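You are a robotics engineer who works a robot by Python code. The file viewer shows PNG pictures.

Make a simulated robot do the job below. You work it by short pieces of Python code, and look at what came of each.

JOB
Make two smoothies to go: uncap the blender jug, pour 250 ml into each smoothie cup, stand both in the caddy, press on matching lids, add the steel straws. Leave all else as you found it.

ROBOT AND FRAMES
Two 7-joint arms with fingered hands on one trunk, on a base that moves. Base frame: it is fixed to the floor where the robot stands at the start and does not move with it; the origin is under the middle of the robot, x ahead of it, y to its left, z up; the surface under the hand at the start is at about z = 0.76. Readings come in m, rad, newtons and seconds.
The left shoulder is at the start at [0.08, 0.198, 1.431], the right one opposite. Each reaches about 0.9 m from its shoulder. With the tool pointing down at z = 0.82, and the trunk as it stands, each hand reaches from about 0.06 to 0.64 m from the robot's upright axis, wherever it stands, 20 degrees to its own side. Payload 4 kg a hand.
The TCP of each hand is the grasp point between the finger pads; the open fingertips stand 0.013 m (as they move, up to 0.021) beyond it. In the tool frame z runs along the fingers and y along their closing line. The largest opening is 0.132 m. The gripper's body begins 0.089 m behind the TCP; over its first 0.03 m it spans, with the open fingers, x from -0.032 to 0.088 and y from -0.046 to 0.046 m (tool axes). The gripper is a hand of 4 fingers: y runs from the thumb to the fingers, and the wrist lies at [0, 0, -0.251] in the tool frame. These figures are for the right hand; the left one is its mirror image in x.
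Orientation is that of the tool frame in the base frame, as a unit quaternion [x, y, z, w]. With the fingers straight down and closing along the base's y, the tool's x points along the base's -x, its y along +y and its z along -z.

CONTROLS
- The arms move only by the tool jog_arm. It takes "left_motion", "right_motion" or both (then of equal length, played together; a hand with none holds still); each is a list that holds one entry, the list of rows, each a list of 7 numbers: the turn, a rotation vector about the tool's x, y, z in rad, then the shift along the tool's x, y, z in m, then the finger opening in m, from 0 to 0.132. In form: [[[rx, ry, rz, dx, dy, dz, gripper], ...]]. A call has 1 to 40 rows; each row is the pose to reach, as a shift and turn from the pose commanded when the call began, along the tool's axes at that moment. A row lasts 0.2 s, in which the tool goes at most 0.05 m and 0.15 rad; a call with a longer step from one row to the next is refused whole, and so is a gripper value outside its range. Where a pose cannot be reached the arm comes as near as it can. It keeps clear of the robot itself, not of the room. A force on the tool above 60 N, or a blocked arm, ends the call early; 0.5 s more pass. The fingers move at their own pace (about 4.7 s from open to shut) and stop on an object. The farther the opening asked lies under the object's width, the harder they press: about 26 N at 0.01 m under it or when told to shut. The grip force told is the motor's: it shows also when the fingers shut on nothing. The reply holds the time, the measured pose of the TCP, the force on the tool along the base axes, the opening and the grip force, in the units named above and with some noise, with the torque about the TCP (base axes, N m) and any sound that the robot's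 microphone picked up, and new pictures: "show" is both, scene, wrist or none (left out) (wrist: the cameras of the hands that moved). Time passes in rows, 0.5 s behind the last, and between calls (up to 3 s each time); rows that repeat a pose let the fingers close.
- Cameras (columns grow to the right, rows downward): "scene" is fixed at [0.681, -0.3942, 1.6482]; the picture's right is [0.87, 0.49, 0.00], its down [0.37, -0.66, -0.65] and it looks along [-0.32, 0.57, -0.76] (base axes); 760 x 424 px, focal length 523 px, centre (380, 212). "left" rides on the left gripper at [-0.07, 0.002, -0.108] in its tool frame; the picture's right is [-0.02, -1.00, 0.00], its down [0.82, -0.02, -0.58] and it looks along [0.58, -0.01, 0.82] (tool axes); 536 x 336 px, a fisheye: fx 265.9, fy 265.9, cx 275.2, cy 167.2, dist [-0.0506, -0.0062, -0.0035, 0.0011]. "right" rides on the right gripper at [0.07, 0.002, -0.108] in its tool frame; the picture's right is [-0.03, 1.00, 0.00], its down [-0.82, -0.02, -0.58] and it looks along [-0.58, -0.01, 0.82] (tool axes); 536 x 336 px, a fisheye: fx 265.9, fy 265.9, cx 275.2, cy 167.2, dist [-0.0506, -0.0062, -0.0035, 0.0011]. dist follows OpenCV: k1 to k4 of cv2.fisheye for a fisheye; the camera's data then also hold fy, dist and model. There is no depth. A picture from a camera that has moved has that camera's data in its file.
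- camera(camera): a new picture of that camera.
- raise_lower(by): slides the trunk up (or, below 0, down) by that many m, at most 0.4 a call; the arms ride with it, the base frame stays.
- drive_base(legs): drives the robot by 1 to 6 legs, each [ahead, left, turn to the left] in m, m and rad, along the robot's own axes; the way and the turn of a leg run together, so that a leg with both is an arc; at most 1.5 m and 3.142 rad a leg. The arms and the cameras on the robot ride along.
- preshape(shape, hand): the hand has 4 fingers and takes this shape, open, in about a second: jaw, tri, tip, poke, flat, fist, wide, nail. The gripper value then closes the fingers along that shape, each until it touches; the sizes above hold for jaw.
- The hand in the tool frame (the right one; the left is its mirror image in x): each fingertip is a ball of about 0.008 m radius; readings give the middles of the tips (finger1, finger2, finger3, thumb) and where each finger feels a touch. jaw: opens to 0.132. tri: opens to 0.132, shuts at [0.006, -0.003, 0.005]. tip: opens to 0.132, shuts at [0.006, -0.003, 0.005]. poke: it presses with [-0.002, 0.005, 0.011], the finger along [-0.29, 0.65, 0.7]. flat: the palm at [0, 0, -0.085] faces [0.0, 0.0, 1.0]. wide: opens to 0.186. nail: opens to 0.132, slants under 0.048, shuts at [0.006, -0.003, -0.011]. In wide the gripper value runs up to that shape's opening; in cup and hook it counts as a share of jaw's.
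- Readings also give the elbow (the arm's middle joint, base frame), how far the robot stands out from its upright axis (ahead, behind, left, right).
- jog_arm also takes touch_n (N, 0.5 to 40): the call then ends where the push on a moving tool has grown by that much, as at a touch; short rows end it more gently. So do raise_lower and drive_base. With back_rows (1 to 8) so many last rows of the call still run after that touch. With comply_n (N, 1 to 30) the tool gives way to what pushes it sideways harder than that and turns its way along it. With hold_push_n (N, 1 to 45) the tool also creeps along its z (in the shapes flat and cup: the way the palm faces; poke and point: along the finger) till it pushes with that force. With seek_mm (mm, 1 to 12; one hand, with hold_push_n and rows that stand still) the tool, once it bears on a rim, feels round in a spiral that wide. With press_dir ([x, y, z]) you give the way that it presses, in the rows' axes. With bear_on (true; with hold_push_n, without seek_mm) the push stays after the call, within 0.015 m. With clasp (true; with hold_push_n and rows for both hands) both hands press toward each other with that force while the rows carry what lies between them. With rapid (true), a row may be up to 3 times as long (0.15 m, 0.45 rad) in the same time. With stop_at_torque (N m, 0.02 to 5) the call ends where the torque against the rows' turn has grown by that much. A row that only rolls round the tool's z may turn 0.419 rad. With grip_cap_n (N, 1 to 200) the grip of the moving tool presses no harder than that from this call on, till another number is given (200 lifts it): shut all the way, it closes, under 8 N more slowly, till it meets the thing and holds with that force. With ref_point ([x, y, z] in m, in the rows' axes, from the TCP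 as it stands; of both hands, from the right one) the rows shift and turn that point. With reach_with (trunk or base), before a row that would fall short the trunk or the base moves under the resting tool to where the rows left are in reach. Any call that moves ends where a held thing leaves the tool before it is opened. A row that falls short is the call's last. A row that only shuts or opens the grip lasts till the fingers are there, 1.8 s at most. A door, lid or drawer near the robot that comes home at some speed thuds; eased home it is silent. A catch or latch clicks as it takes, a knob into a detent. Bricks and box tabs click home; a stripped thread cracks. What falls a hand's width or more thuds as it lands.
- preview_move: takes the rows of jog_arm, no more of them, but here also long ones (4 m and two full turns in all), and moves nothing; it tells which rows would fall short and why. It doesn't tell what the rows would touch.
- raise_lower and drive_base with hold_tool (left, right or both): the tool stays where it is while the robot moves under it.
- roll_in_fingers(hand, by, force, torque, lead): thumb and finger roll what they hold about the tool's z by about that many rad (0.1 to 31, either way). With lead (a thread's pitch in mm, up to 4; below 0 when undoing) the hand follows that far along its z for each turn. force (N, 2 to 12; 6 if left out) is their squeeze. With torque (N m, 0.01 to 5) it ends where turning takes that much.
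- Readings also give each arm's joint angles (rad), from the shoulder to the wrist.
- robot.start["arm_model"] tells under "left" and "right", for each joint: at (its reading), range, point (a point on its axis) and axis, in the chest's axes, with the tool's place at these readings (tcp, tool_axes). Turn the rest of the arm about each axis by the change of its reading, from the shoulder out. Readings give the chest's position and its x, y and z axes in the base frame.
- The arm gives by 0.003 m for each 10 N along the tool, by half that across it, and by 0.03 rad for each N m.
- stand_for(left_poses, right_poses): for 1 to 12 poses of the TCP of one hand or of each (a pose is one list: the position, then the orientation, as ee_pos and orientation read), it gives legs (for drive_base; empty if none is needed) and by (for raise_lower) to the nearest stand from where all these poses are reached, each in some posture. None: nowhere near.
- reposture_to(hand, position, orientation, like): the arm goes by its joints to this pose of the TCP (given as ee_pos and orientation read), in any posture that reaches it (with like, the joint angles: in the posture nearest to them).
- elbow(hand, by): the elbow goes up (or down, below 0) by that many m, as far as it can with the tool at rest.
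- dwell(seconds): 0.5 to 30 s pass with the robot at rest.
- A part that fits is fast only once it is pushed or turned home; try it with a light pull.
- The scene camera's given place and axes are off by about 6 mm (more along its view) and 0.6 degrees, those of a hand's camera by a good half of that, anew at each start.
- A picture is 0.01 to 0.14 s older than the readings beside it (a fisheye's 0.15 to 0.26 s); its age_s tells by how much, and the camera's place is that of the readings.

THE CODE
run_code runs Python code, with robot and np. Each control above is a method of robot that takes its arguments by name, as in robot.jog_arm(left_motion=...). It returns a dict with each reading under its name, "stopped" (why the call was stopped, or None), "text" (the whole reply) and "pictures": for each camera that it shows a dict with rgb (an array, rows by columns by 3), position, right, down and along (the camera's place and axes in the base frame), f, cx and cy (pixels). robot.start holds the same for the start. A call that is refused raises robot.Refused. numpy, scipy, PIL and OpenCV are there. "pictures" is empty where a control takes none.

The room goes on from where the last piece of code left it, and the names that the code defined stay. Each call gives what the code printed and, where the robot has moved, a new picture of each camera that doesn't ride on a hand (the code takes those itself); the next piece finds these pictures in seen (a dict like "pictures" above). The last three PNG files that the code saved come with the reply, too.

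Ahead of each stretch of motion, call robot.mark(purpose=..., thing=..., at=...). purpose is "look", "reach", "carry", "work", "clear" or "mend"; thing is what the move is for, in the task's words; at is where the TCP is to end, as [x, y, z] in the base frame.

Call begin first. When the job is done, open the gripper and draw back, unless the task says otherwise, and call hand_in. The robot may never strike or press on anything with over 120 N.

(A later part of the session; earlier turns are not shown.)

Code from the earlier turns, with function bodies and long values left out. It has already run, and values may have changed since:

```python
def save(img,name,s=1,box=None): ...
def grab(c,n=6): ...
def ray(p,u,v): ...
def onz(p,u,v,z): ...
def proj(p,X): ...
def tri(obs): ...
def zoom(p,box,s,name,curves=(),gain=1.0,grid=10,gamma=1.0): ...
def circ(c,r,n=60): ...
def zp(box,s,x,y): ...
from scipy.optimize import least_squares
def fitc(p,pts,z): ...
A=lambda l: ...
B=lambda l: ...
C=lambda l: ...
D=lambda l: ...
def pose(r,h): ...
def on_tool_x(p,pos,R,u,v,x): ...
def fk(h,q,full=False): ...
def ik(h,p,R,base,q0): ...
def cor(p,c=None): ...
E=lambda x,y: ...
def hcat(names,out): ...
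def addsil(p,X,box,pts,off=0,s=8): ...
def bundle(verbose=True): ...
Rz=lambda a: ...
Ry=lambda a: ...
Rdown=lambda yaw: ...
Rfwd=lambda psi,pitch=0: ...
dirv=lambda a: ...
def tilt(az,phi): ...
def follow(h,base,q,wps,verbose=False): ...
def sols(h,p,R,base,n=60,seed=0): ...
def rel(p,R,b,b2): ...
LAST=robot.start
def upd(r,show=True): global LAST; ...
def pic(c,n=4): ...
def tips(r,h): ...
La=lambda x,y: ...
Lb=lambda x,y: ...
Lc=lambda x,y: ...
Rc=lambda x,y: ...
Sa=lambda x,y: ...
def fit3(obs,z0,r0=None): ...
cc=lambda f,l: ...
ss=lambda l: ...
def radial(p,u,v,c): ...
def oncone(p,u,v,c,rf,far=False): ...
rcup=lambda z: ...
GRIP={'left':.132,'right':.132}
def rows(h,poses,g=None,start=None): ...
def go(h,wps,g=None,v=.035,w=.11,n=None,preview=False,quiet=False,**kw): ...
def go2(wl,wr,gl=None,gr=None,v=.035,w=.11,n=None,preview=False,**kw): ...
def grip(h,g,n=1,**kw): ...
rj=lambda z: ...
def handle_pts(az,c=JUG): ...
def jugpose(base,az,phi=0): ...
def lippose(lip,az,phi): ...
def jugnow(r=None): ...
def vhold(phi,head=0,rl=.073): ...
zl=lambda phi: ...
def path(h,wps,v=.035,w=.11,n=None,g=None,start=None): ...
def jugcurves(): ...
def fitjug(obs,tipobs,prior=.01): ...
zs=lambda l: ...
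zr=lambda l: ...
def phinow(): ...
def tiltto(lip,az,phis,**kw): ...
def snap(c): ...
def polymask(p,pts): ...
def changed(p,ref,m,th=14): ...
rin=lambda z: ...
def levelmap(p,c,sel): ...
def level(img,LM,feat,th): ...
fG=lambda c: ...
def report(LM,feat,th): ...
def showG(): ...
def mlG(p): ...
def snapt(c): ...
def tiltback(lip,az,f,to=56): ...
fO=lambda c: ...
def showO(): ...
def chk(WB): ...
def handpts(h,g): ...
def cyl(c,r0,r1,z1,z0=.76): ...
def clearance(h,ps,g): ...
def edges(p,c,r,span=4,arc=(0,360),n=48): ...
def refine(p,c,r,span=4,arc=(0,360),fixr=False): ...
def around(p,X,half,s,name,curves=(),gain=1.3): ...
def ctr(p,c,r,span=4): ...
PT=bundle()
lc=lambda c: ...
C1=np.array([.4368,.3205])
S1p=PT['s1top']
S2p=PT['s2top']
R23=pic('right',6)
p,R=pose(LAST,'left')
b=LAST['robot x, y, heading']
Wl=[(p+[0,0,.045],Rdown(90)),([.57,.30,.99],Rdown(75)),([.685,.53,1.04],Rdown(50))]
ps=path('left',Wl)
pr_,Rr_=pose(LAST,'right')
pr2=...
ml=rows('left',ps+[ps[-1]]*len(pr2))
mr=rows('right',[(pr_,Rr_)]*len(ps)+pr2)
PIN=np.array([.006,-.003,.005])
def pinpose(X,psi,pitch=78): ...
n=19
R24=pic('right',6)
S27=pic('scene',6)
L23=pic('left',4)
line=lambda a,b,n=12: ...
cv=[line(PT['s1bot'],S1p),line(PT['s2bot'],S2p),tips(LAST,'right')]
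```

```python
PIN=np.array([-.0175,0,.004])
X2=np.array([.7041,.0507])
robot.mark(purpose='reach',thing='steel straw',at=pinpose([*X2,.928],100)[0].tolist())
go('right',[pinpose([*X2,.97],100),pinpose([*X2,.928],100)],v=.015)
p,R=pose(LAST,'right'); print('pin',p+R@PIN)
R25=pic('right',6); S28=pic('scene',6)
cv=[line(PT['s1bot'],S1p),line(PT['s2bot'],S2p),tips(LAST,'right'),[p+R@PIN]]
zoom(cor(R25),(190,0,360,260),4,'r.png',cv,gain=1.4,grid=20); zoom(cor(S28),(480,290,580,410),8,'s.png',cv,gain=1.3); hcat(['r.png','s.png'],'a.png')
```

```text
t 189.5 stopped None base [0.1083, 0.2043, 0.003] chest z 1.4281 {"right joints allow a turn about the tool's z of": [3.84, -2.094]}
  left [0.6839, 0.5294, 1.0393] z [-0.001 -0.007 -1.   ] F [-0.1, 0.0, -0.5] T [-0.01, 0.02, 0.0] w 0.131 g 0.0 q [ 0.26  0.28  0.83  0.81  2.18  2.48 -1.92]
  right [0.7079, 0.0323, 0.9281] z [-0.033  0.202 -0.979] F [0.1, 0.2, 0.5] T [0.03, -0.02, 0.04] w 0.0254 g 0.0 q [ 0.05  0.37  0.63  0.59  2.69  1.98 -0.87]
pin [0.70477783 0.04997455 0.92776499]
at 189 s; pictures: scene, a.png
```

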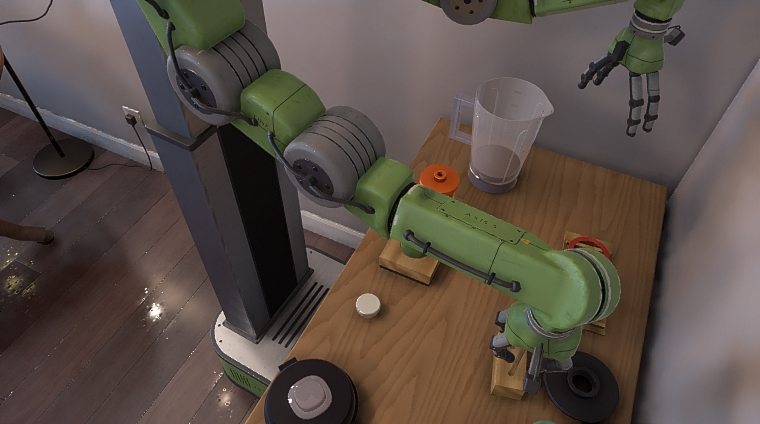

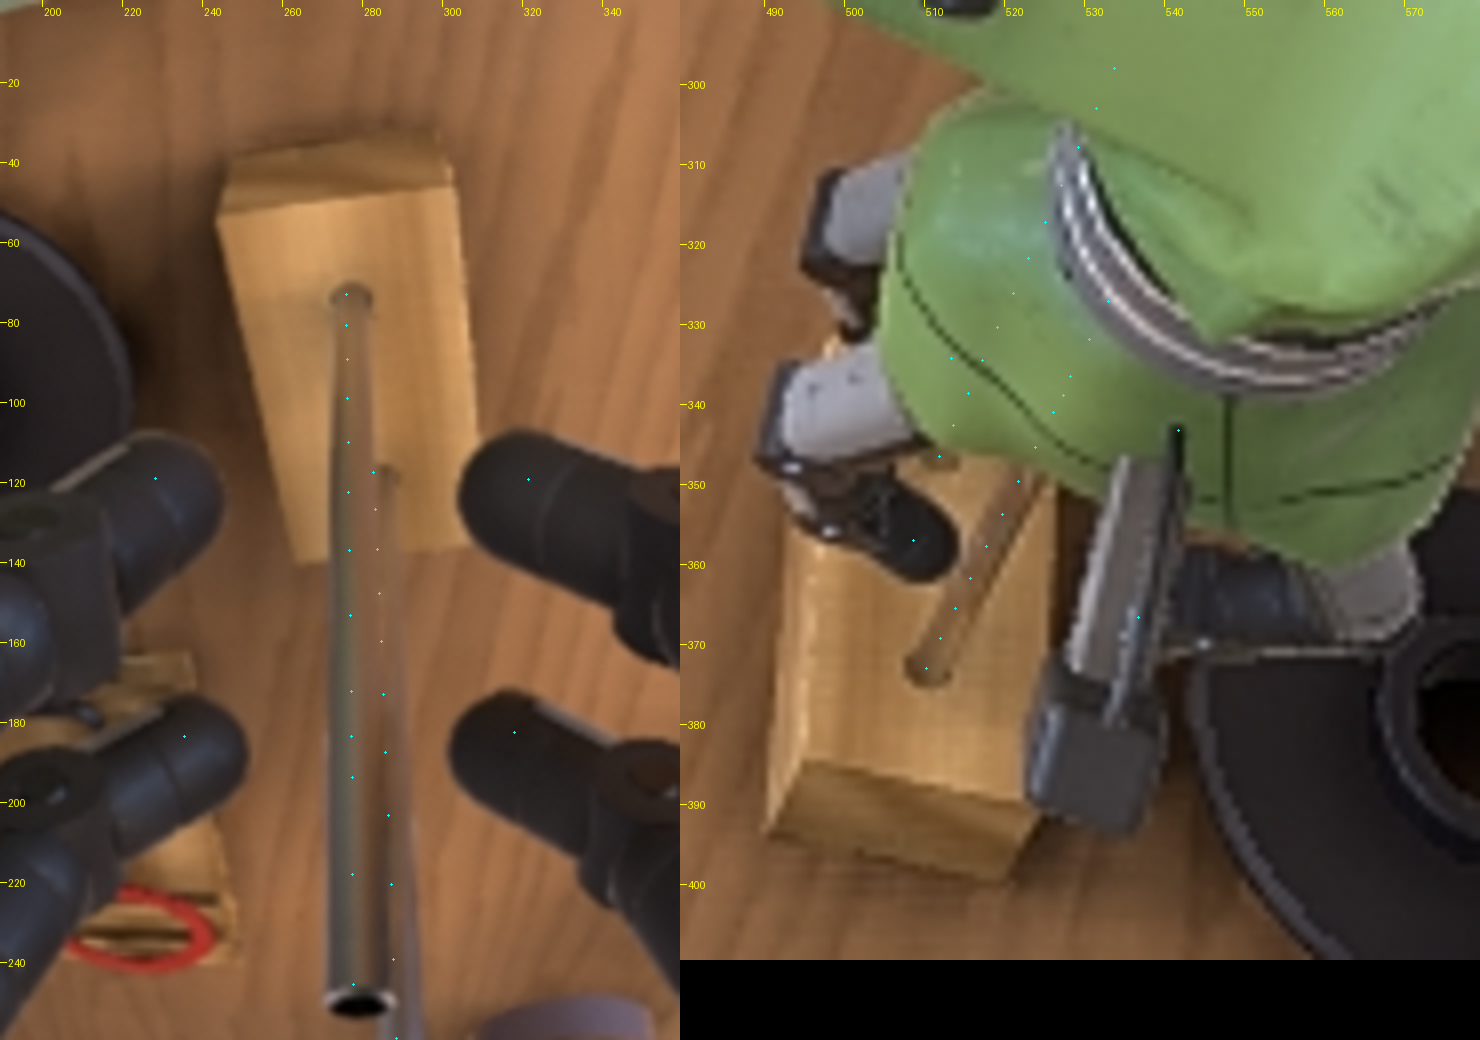

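```python
GRIP['right']=0.
upd(robot.jog_arm(right_motion=[[[0,0,0,-.001,.001,0,.02],[0,0,0,-.001,.001,0,0]]],grip_cap_n=14))
print(LAST['right_fingertips'])
R26=pic('right',6); p,R=pose(LAST,'right')
zoom(cor(R26),(190,0,360,280),4,'a.png',[tips(LAST,'right')],gain=1.4,grid=20)
```

```text
t 191.1 stopped None base [0.1083, 0.2043, 0.003] chest z 1.4281 {"right joints allow a turn about the tool's z of": [3.84, -2.094]}
  left [0.6839, 0.5295, 1.0393] z [-0.001 -0.007 -1.   ] F [-0.4, -0.1, 0.1] T [-0.01, -0.02, -0.02] w 0.131 g 0.1 q [ 0.26  0.28  0.83  0.81  2.18  2.48 -1.92]
  right [0.7063, 0.034, 0.93] z [-0.035  0.203 -0.979] F [-0.1, 0.5, -0.2] T [0.0, 0.0, -0.01] w 0.0 g 2.8 q [ 0.05  0.36  0.63  0.59  2.69  1.99 -0.87]
[[0.0185, 0.0071, 0.0067], [-0.0178, 0.0065, 0.0054], [-0.0184, -0.0047, 0.0055], [0.0195, -0.0058, 0.0056]]
at 192 s; pictures: scene, a.png
```

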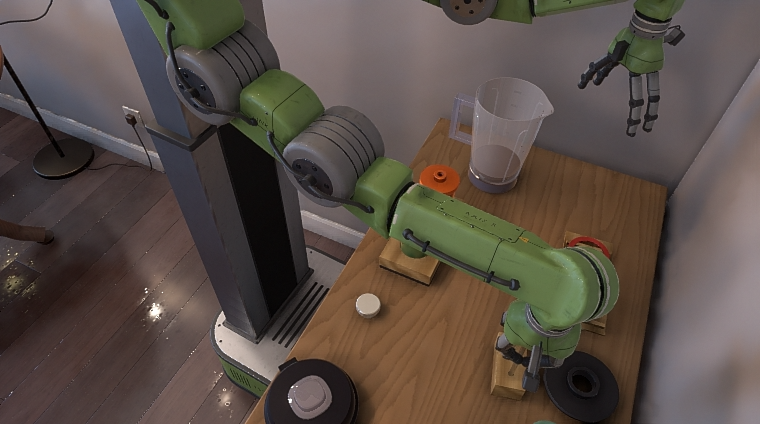

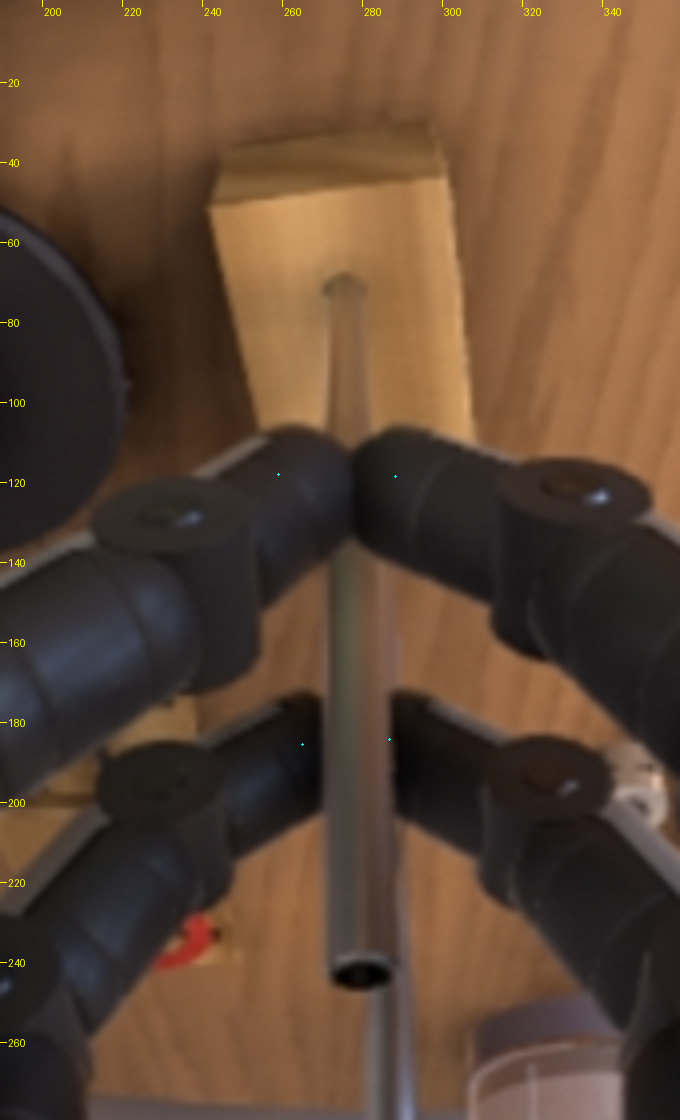

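```python
R27=pic('right',8)
cv=[line(PT['s1bot'],S1p),line(PT['s2bot'],S2p)]
zoom(cor(R27),(245,150,315,270),8,'a1.png',cv+[tips(LAST,'right')],gain=1.8,gamma=.7); zoom(cor(R25),(245,150,315,270),8,'a2.png',cv,gain=1.8,gamma=.7); hcat(['a1.png','a2.png'],'a.png')
zoom(cor(R23),(200,0,420,220),4,'b.png',cv,gain=1.4)
print(tri([(cor(R24),268.3,112.3),(cor(R25),279,250.3)]),tri([(cor(R24),270.5,27),(cor(R25),277.3,74)]))
for q,uv in [(R25,(279,250.3)),(R26,(280,242.5))]:
    pp,RR=pose(q['state'],'right'); X=onz(cor(q),*uv,.9627); print(X,RR.T@(X-pp),cor(q)['position'],RR.T@(cor(q)['position']-pp))
S29=pic('scene',6); zoom(cor(S29),(490,335,550,400),10,'a1.png',cv,gain=1.4);zoom(cor(S28),(490,335,550,400),10,'a2.png',cv,gain=1.4); hcat(['a1.png','a2.png'],'c.png')
```

```text
(array([0.70359138, 0.0508728 , 0.96479632]), [array([-1. ,  0.1]), array([ 1.2, -0.1])]) (array([0.70385478, 0.04769326, 0.81021774]), [array([-0.3,  0. ]), array([ 0.4, -0. ])])
[0.70333924 0.05544926 0.9627    ] [-0.03016985  0.00037934 -0.02904282] [ 0.72195631 -0.05359834  1.01437276] [ 0.06754148  0.0008951  -0.10225674]
[0.70088363 0.04980307 0.9627    ] [-0.02289008  0.00254437 -0.02859955] [ 0.71905378 -0.05239925  1.01507237] [ 0.06789343  0.00238808 -0.10124019]
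at 192 s; pictures: a.png, b.png, c.png
```

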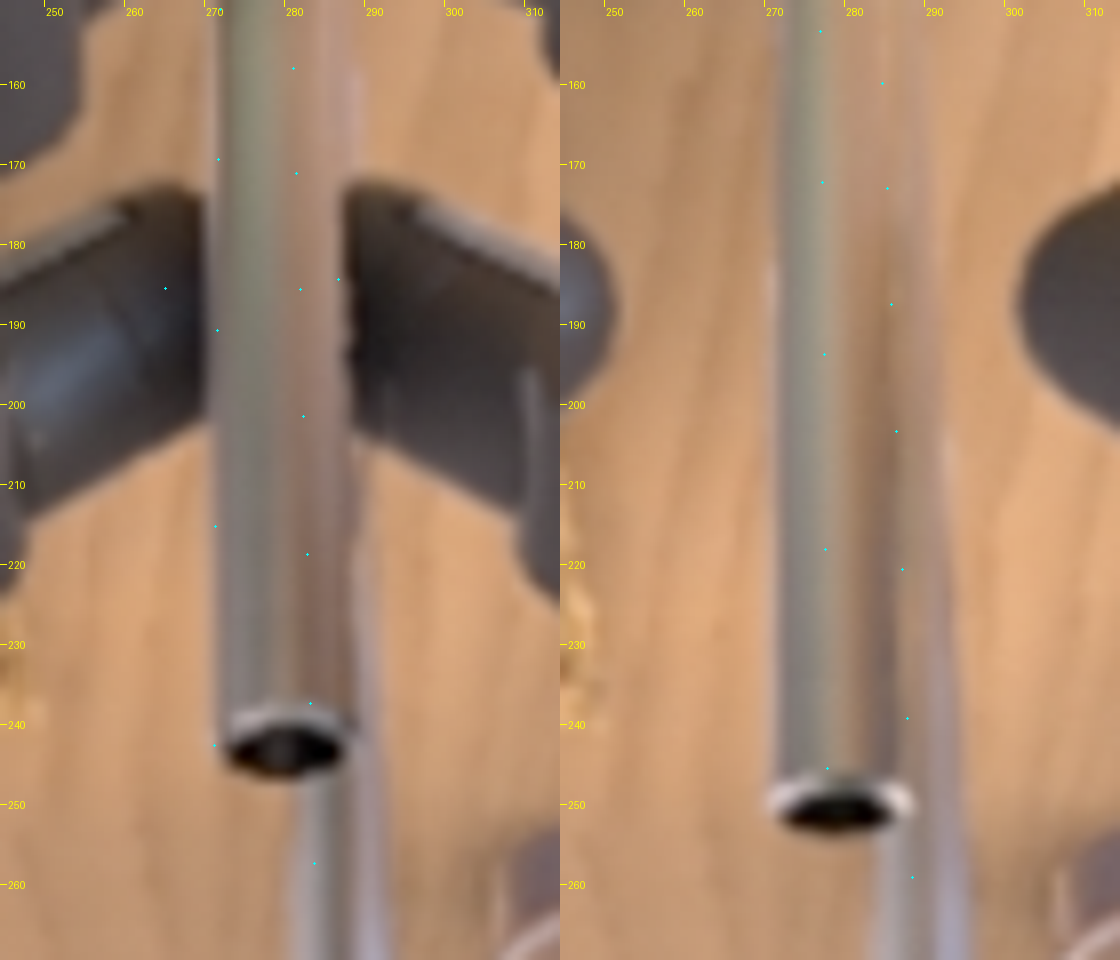

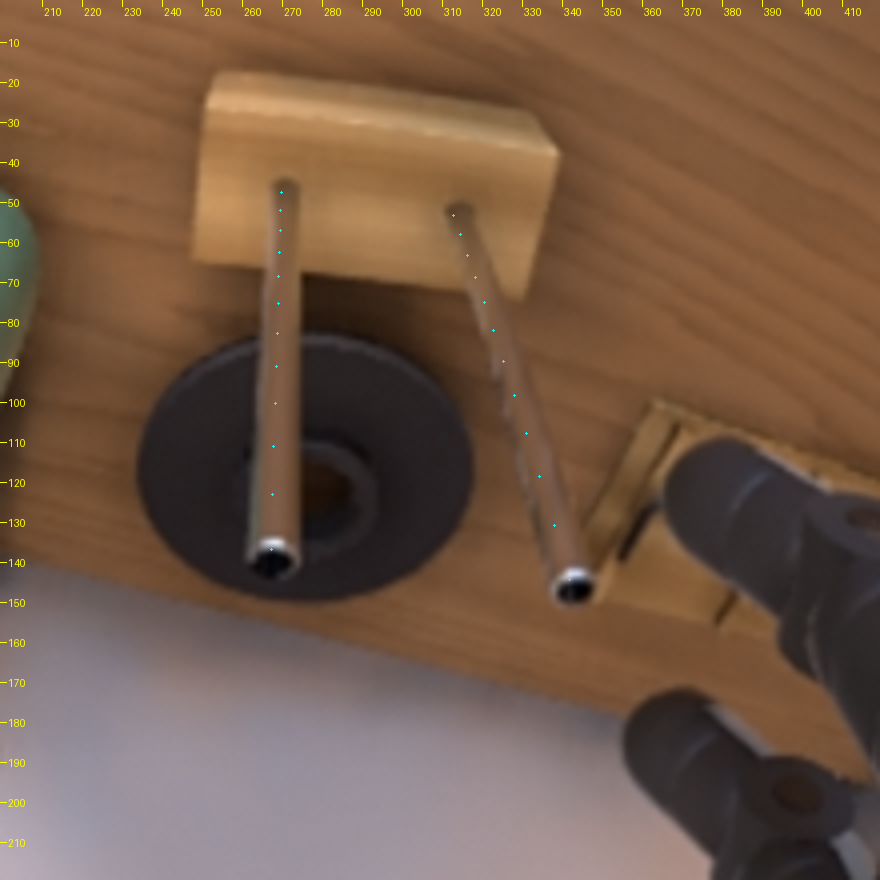

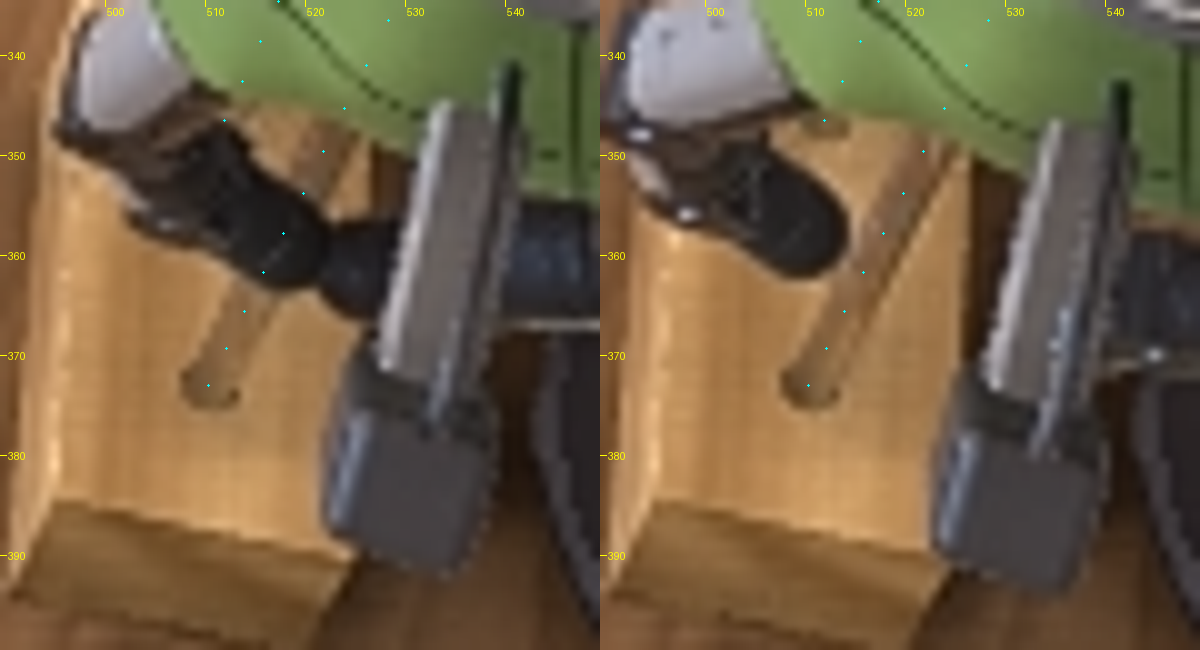

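```python
p,R=pose(LAST,'right'); p26=p.copy()
robot.mark(purpose='mend',thing='steel straw',at=(p-dirv(100)*.0095).tolist())
q=p-dirv(100)*.0095
upd(robot.jog_arm(right_motion=rows('right',[(p,R),((p+q)/2,R),(q,R)],.02))); GRIP['right']=.02
print(LAST['right_fingertips'],(pose(LAST,'right')[0]-p26)@Rz(100))
R28=pic('right',8)
zoom(cor(R27),(235,50,325,336),4,'a1.png',gain=1.8,gamma=.8); zoom(cor(R28),(235,50,325,336),4,'a2.png',gain=1.8,gamma=.8);zoom(cor(R25),(235,50,325,336),4,'a3.png',gain=1.8,gamma=.8); hcat(['a1.png','a2.png','a3.png'],'a.png')
```

```text
t 193.8 stopped None base [0.1083, 0.2043, 0.003] chest z 1.428 {"right joints allow a turn about the tool's z of": [3.84, -2.094]}
  left [0.6839, 0.5294, 1.0393] z [-0.001 -0.007 -1.   ] F [0.9, 0.3, 0.2] T [0.02, 0.01, 0.01] w 0.131 g 0.1 q [ 0.26  0.28  0.83  0.81  2.18  2.48 -1.92]
  right [0.7066, 0.0263, 0.9289] z [-0.035  0.203 -0.979] F [-0.5, 0.6, -0.8] T [-0.03, 0.01, 0.0] w 0.0211 g 0.2 q [ 0.06  0.36  0.63  0.59  2.69  1.99 -0.88]
[[0.0176, 0.0176, 0.0052], [-0.0171, 0.0189, 0.0052], [-0.018, -0.0179, 0.0054], [0.0188, -0.0178, 0.0053]] [-0.00763511  0.00104165 -0.0011    ]
at 194 s; pictures: scene, a.png
```

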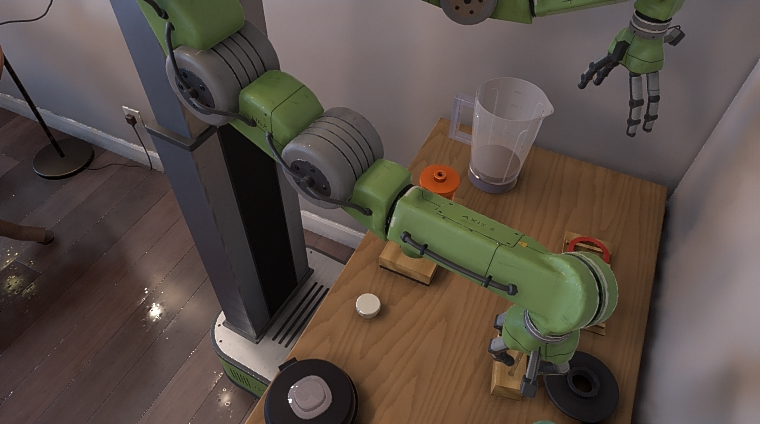

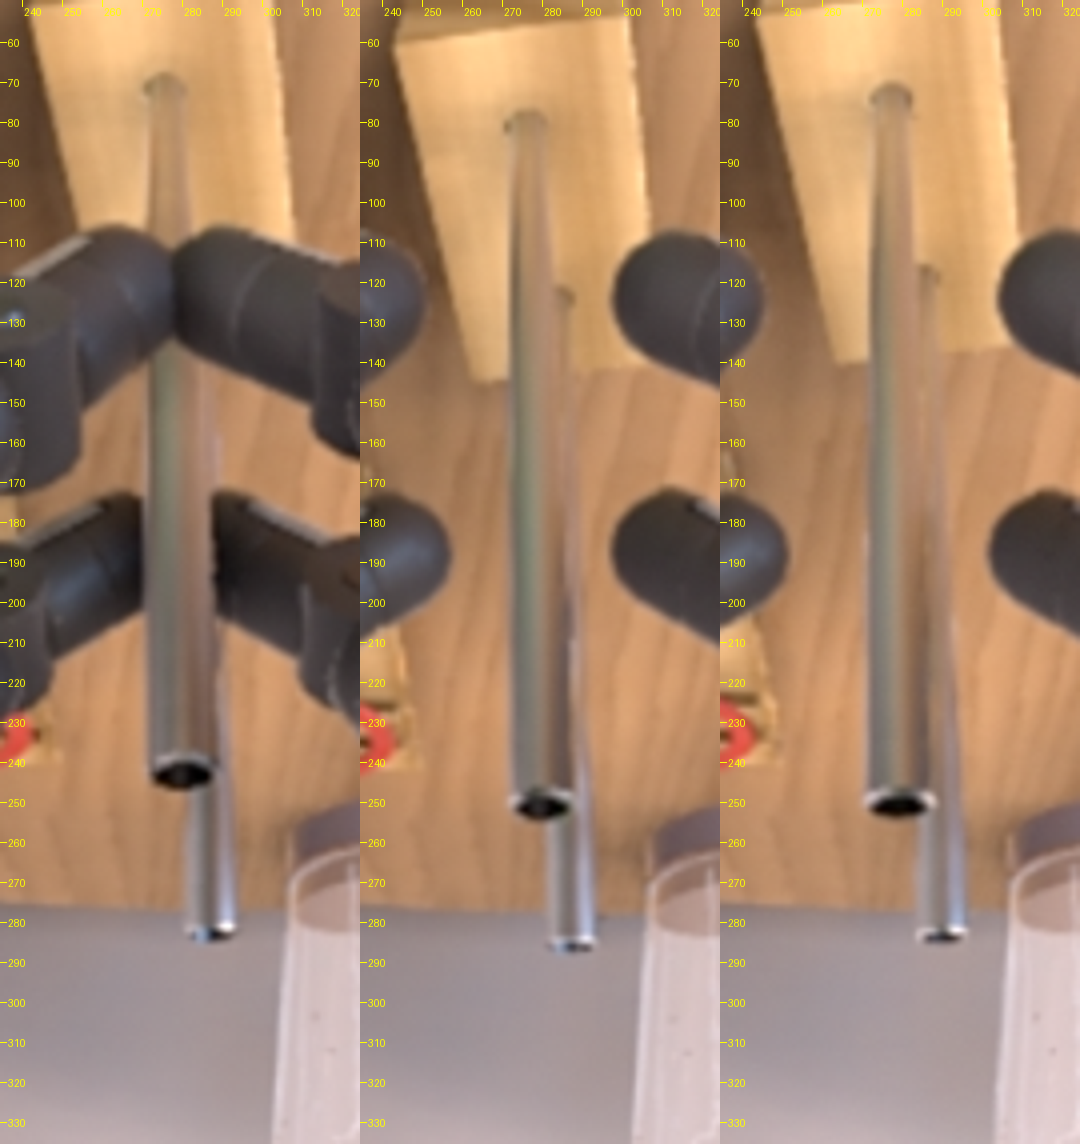

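```python
GRIP['right']=0.
upd(robot.jog_arm(right_motion=[[[0,0,0,0,0,0,0]]*2],grip_cap_n=6))
print(LAST['right_fingertips'])
R29=pic('right',8)
zoom(cor(R28),(235,50,325,300),4,'a1.png',gain=1.8,gamma=.8); zoom(cor(R29),(235,50,325,300),4,'a2.png',gain=1.8,gamma=.8); hcat(['a1.png','a2.png'],'a.png')
```

```text
t 195.4 stopped None base [0.1083, 0.2043, 0.003] chest z 1.4281 {'left_mean force': [-0.07, 0.16, -0.2], 'right_mean force': [0.06, 0.18, 0.12], 'right_touch': [None, [-0.0178, 0.0036, 0.0053], [-0.018, -0.003, 0.0058], None], "right joints allow a turn about the tool's z of": [3.84, -2.094]}
  left [0.6839, 0.5295, 1.0393] z [-0.001 -0.007 -1.   ] F [-0.6, 0.5, -0.5] T [-0.01, -0.04, 0.04] w 0.131 g 0.1 q [ 0.26  0.28  0.83  0.81  2.18  2.48 -1.92]
  right [0.7087, 0.0261, 0.9286] z [-0.033  0.202 -0.979] F [0.0, -0.3, 0.8] T [0.01, 0.02, 0.03] w 0.0025 g 3.1 q [ 0.06  0.37  0.63  0.59  2.69  1.99 -0.88]
[[0.0171, 0.0056, 0.0035], [-0.0174, 0.0102, 0.006], [-0.0183, -0.0089, 0.0064], [0.0186, -0.0075, 0.004]]
at 195 s; pictures: scene, a.png
```

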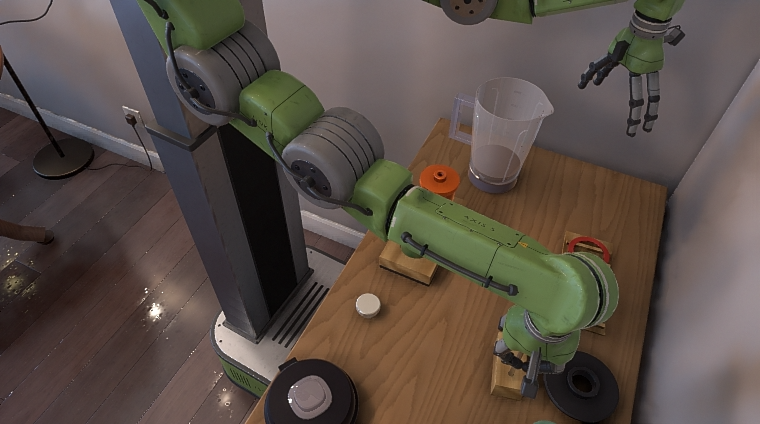

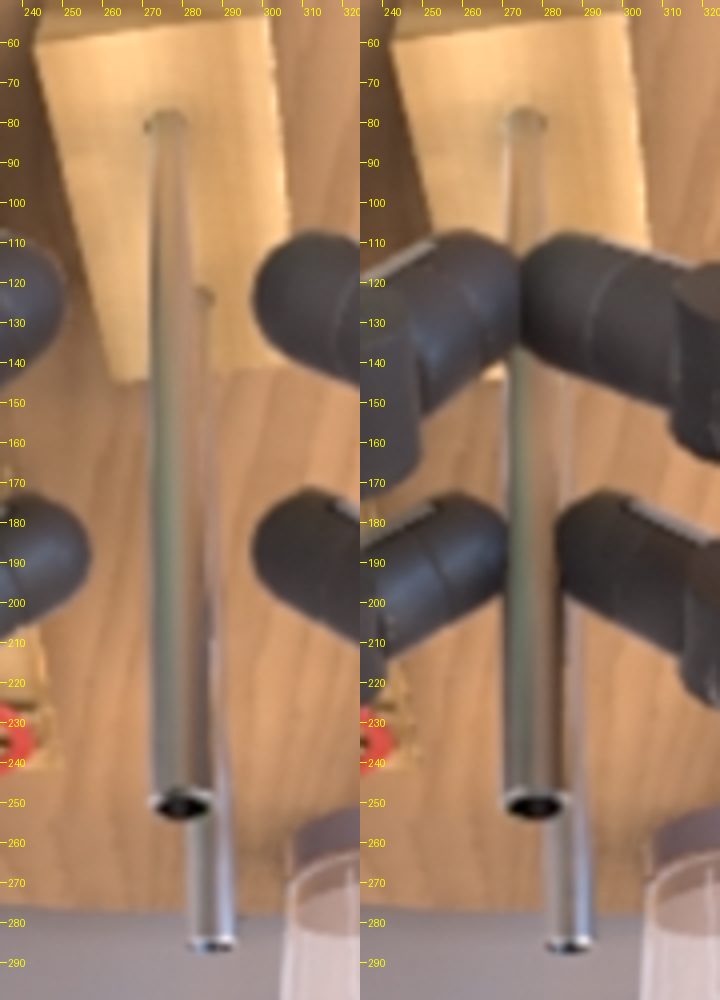

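```python
PIN=np.array([-.0179,.0003,.0055])
p,R=pose(LAST,'right'); pG=p.copy(); print('pinch',p+R@PIN)
robot.mark(purpose='carry',thing='steel straw',at=pinpose([*C1,.94],65)[0].tolist())
go('right',[(p+[0,0,.075],R)],v=.01)
R30=pic('right',6); S30=pic('scene',6); p,R=pose(LAST,'right'); X=p+R@PIN
cv=[line(X+[0,0,.036],X-[0,0,.164],11)]
zoom(cor(R30),(235,10,325,300),4,'a1.png',cv,gain=1.8,gamma=.8); zoom(cor(S30),(480,290,570,410),9,'a2.png',cv,gain=1.4); hcat(['a1.png','a2.png'],'a.png')
```

```text
pinch [0.70519187 0.04441581 0.92687545]
t 197.7 stopped None base [0.1083, 0.2043, 0.003] chest z 1.4281 {'right_touch': [None, [-0.0178, 0.004, 0.0061], [-0.0178, -0.003, 0.0064], None], "right joints allow a turn about the tool's z of": [4.189, -2.094]}
  left [0.6846, 0.5305, 1.0403] z [-0.001 -0.007 -1.   ] F [0.4, 0.7, 0.4] T [0.01, 0.01, -0.02] w 0.131 g 0.1 q [ 0.26  0.28  0.83  0.81  2.18  2.48 -1.92]
  right [0.7076, 0.0245, 1.0041] z [-0.033  0.202 -0.979] F [1.0, 0.4, -0.5] T [-0.04, 0.02, -0.01] w 0.0025 g 2.9 q [ 0.06  0.31  0.84  0.6   2.54  2.24 -1.  ]
at 198 s; pictures: scene, a.png
```

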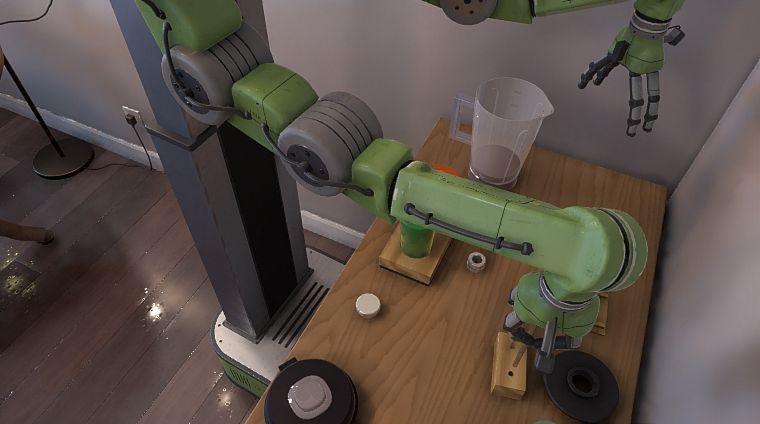

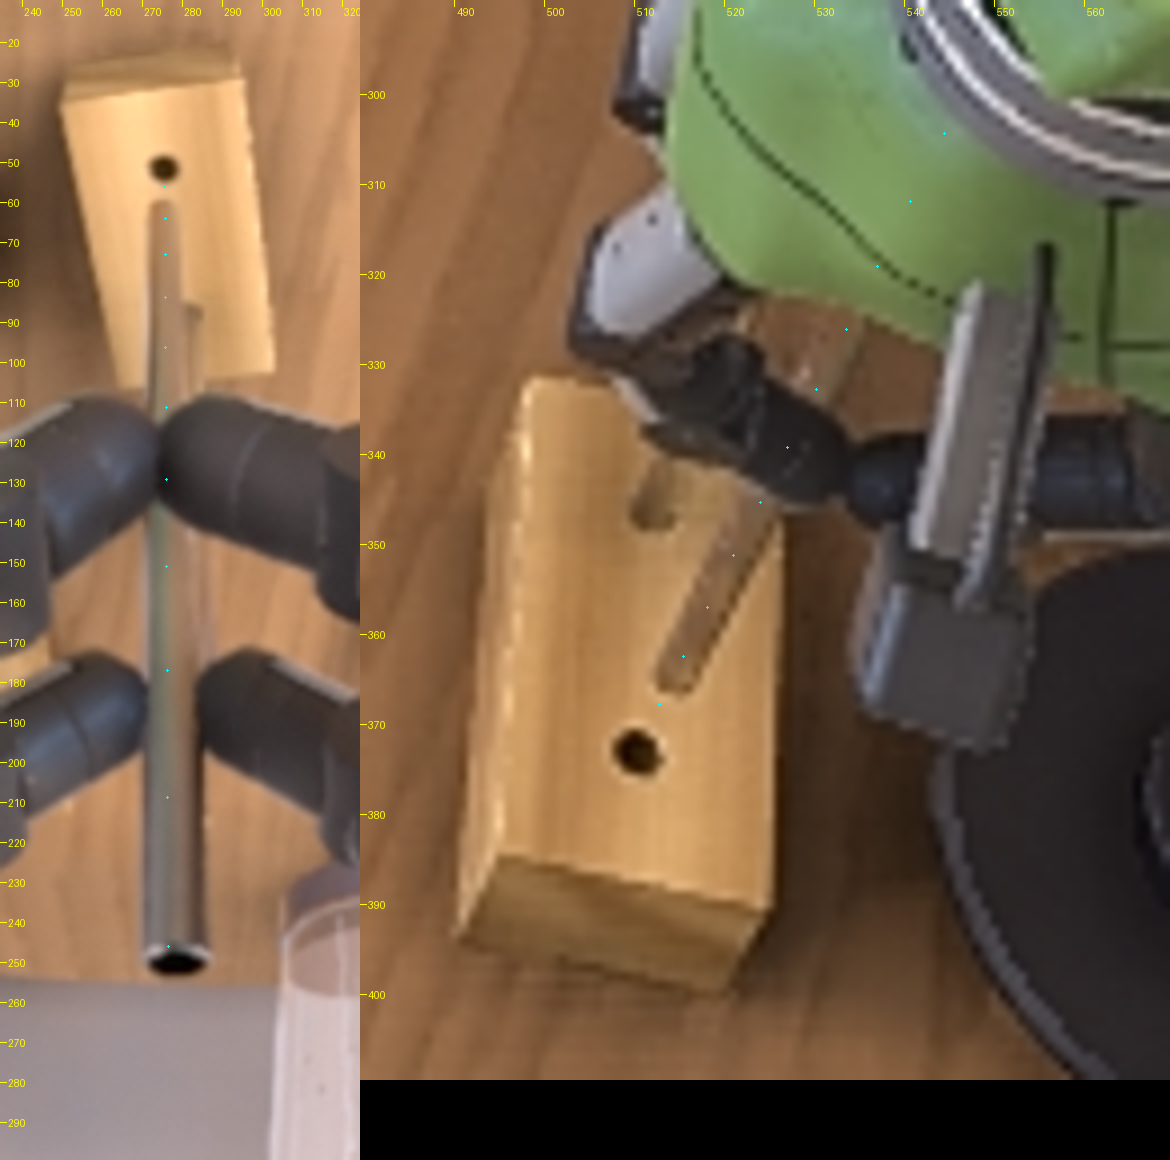

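```python
p,R=pose(LAST,'right'); BOT=PIN+R.T@(.004*dirv(100)+[0,0,-.157])
def botpose(X,psi,pitch=79.5):
    R=Rfwd(psi,pitch); return np.array(X)-R@BOT,R
K1=np.array([.4352,.321,.908])
Wr=[botpose([.655,.065,.885],92),botpose([.55,.22,.94],75),botpose([.47,.30,.94],67),botpose(K1+[0,0,.014],65)]
r=go('right',Wr+[botpose([*K1[:2],.775],65)],preview=True)
if 'every row' in r['text']:
    go('right',Wr,v=.025)
    R31=pic('right',8); S31=pic('scene',8); L31=pic('left',8); p,R=pose(LAST,'right'); print('bot',p+R@BOT)
    cv=[[p+R@BOT],circ(K1,.013,12)]
    around(cor(R31),K1,30,9,'a1.png',cv,1.3); around(cor(S31),K1,27,10,'a2.png',cv,1.4); around(cor(L31),K1,27,10,'a3.png',cv,1.4); hcat(['a1.png','a2.png','a3.png'],'a.png')
```

```text
19 every row is in reach
right fingertips at the last pose, as now bent (base frame): [[0.416, 0.292, 0.928], [0.428, 0.326, 0.933], [0.445, 0.318, 0.933], [0.428, 0.285, 0.928]]
t 202.8 stopped None base [0.1083, 0.2043, 0.003] chest z 1.4303 {'right_touch': [None, [-0.0183, 0.0047, 0.0062], [-0.0182, -0.003, 0.0055], None], "right joints allow a turn about the tool's z of": [2.967, -3.316]}
  left [0.6848, 0.5318, 1.0398] z [-0.001 -0.007 -1.   ] F [-0.1, 0.6, -0.3] T [0.04, 0.0, 0.03] w 0.131 g 0.0 q [ 0.26  0.3   0.76  0.86  2.17  2.49 -1.94]
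  right [0.4279, 0.3023, 1.0808] z [ 0.077  0.172 -0.982] F [0.9, -0.3, -0.3] T [-0.02, 0.02, -0.02] w 0.0025 g 3.1 q [-0.86 -0.48  1.24  1.42  2.11  2.64  0.23]
bot [0.43535097 0.32090739 0.92172555]
at 203 s; pictures: scene, a.png
```

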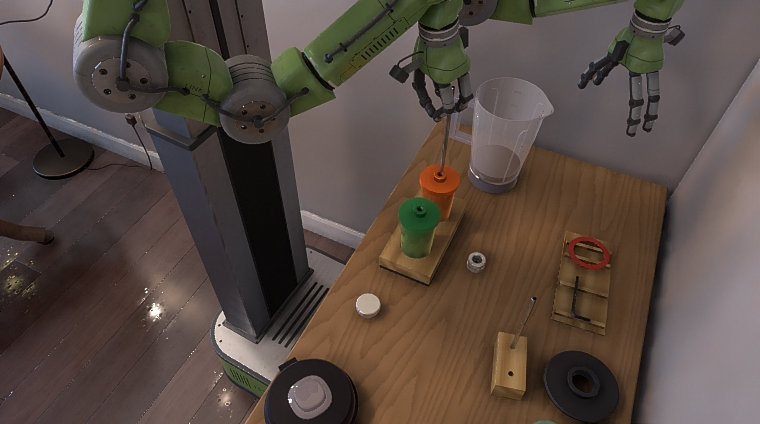

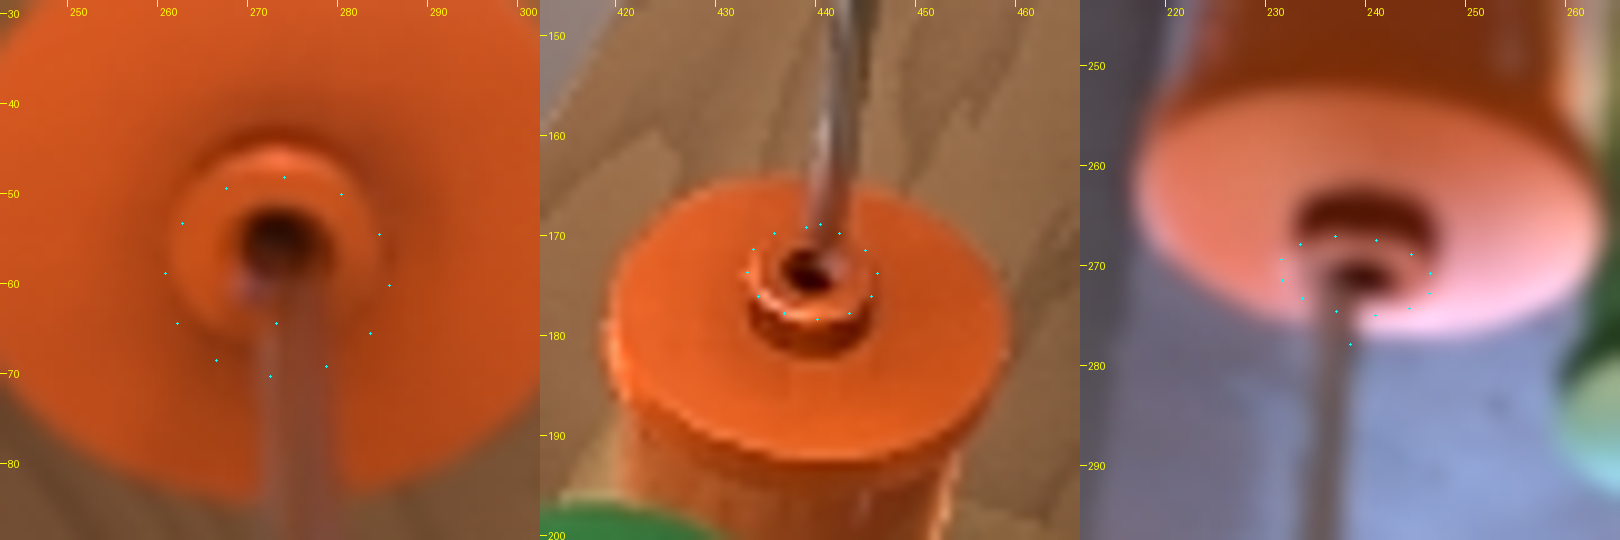

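```python
cs=[cor(R31),cor(L31),cor(S31)]
def offset(cs,hole,end,w=(1,1,1)):
    Xh=tri([(c,*u) for c,u in zip(cs,hole)])[0]
    def res(d): return np.concatenate([k*((proj(c,Xh+d)-proj(c,Xh))-(np.array(e)-h)) for c,h,e,k in zip(cs,hole,end,w)])
    s=least_squares(res,np.zeros(3),x_scale=.001); return Xh,s.x,s.fun.round(1)
print(offset(cs,[(273.3,56.8),(239.5,270.8),(439.6,173.3)],[(275.3,61.7),(236.6,272.7),(440.4,170.3)]))
d=dict(cor(L31)); d['rgb']=128+2*(L31['rgb']-L23['rgb'])
p,R=pose(LAST,'right'); cv=[line(p+R@PIN,p+R@BOT,8)]
zoom(cor(L31),(215,250,265,320),12,'a1.png',cv,gain=1.2); zoom(cor(S31),(420,85,465,190),9,'a2.png',cv,gain=1.3); zoom(cor(R31),(240,35,310,260),4,'a3.png',cv,gain=1.5); hcat(['a1.png','a2.png','a3.png'],'a.png')
```

```text
(array([0.43465609, 0.3201039 , 0.90743922]), array([-0.00060359,  0.00412694,  0.00546593]), array([ 0.3, -0. ,  0.7, -0.2,  0.1, -0.3]))
at 203 s; pictures: a.png
```

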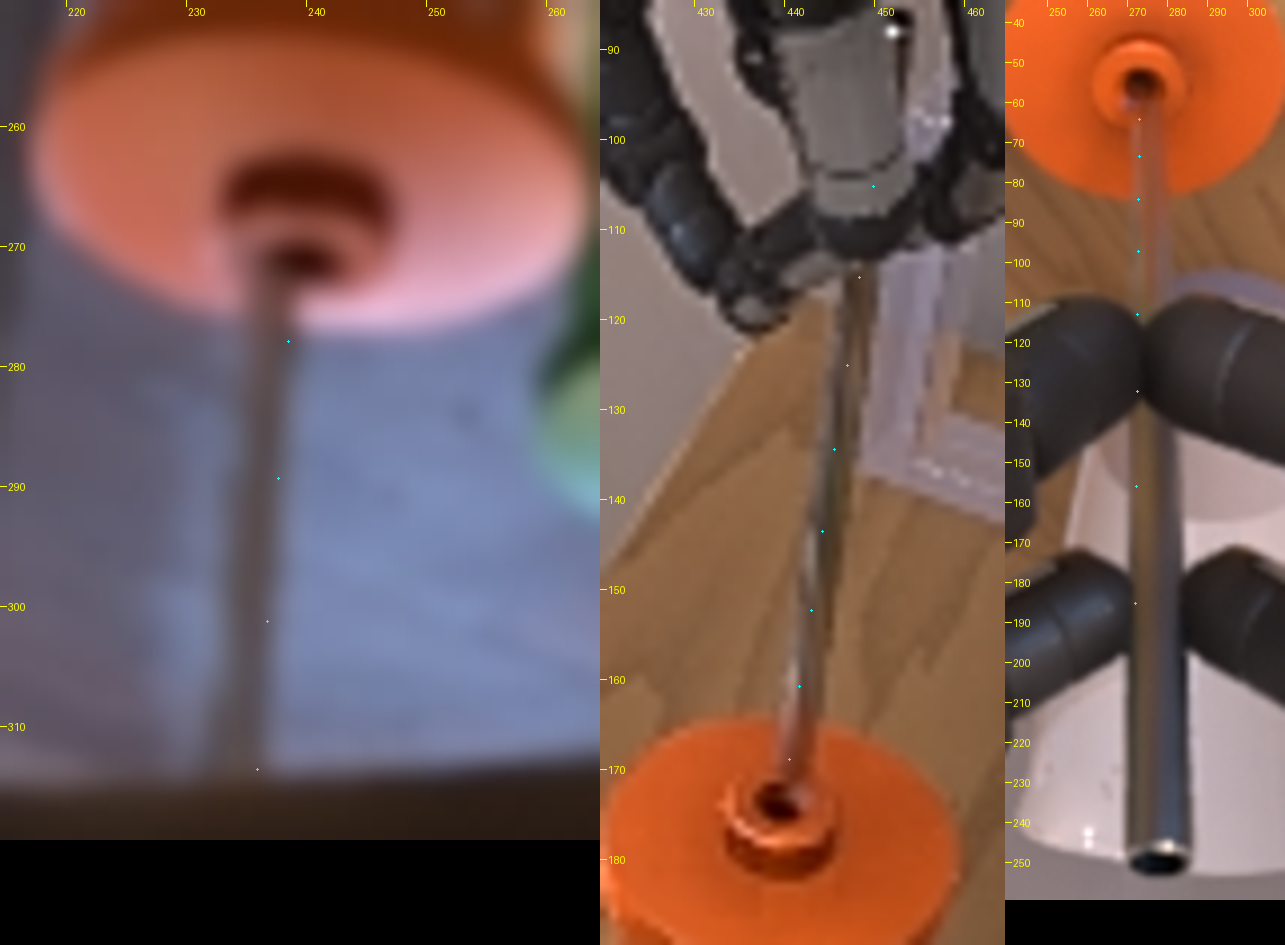

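```python
p,R=pose(LAST,'right')
upd(robot.jog_arm(right_motion=rows('right',[(p+[.0005,-.002,-.0005],R),(p+[.0009,-.004,-.0015],R)])))
print(pose(LAST,'right')[0]-p)
def look3(K,n=6):
    a,b,c=pic('right',n),pic('left',n),pic('scene',n)
    around(cor(a),K,27,10,'a1.png',(),1.4); around(cor(c),K,27,10,'a2.png',(),1.5); around(cor(b),K,27,10,'a3.png',(),1.3); hcat(['a1.png','a2.png','a3.png'],'a.png')
    return [cor(a),cor(b),cor(c)]
cs=look3(K1)
```

```text
t 203.7 stopped None base [0.1083, 0.2043, 0.003] chest z 1.4303 {'right_touch': [None, [-0.0186, 0.005, 0.0053], [-0.0181, -0.0029, 0.0062], None], "right joints allow a turn about the tool's z of": [2.967, -3.316]}
  left [0.6848, 0.5317, 1.0399] z [-0.001 -0.007 -1.   ] F [-0.3, 0.5, -0.7] T [0.02, -0.01, -0.01] w 0.131 g 0.1 q [ 0.26  0.3   0.76  0.86  2.17  2.49 -1.94]
  right [0.4293, 0.3001, 1.0809] z [ 0.077  0.172 -0.982] F [-0.4, 0.1, -0.4] T [0.0, 0.03, 0.0] w 0.0025 g 3.5 q [-0.84 -0.49  1.24  1.42  2.11  2.64  0.22]
[ 0.0014 -0.0022  0.0001]
at 204 s; pictures: scene, a.png
```

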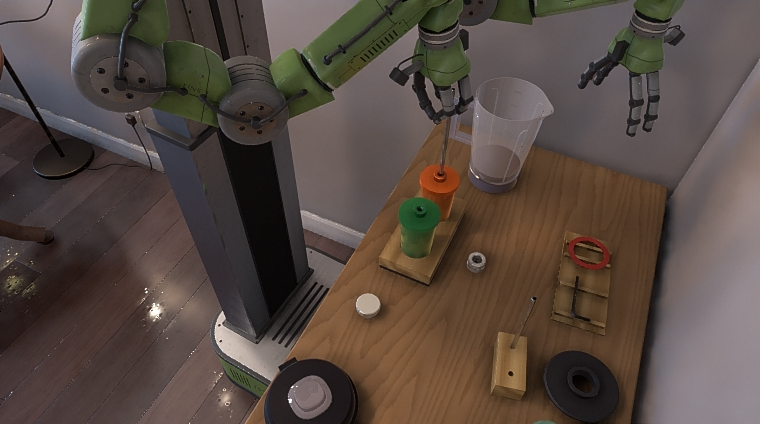

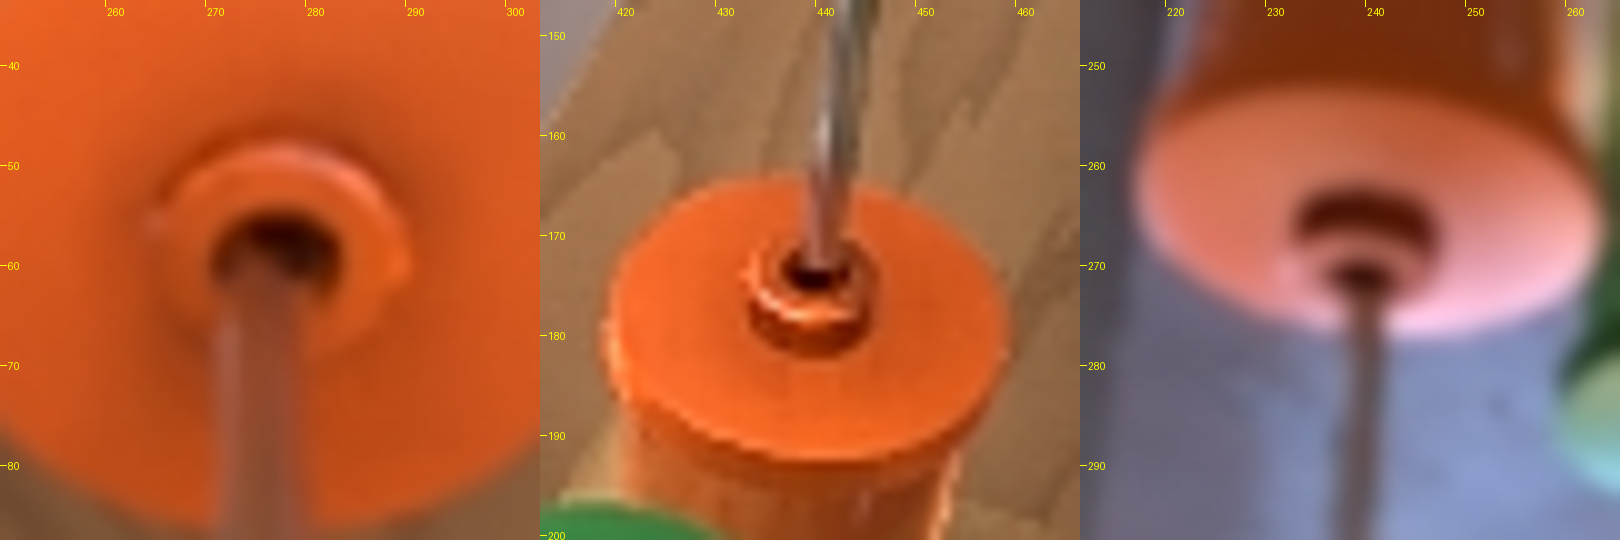

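```python
print(offset(cs,[(277.2,59.6),(239.5,270.8),(439.6,173.3)],[(275.2,61.7),(240.3,272.5),(440.6,171.7)]))
p,R=pose(LAST,'right')
robot.mark(purpose='work',thing='steel straw into the orange lid',at=(p-[0,0,.14]).tolist())
d=np.array([-.0016,.0006,0])
upd(robot.jog_arm(right_motion=rows('right',[(p+d-[0,0,z],R) for z in [.001,.003,.006,.009,.012,.016,.020,.024,.028]]),touch_n=2.5))
print(pose(LAST,'right')[0]-p)
cs=look3(K1); zoom(cs[0],(240,35,310,280),3,'b.png',gain=1.5)
```

```text
(array([0.43510223, 0.32068267, 0.90789295]), array([ 0.00206162, -0.00025931,  0.00453981]), array([ 0.2,  0.1, -0. ,  0.2,  0.1,  0.4]))
t 205.9 stopped None base [0.1083, 0.2043, 0.003] chest z 1.4303 {'right_touch': [None, [-0.0179, 0.0033, 0.0064], [-0.0176, -0.0032, 0.0059], None], "right joints allow a turn about the tool's z of": [2.967, -3.491]}
  left [0.6849, 0.5318, 1.0398] z [-0.001 -0.007 -1.   ] F [-1.4, -0.4, 0.6] T [0.01, 0.0, 0.0] w 0.131 g 0.1 q [ 0.26  0.3   0.76  0.86  2.17  2.49 -1.94]
  right [0.4283, 0.2993, 1.054] z [ 0.077  0.172 -0.982] F [0.0, -0.2, -0.1] T [0.0, -0.02, -0.01] w 0.0025 g 3.1 q [-0.85 -0.46  1.11  1.48  2.18  2.54  0.3 ]
[-0.001  -0.0008 -0.0269]
at 206 s; pictures: scene, a.png, b.png
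```

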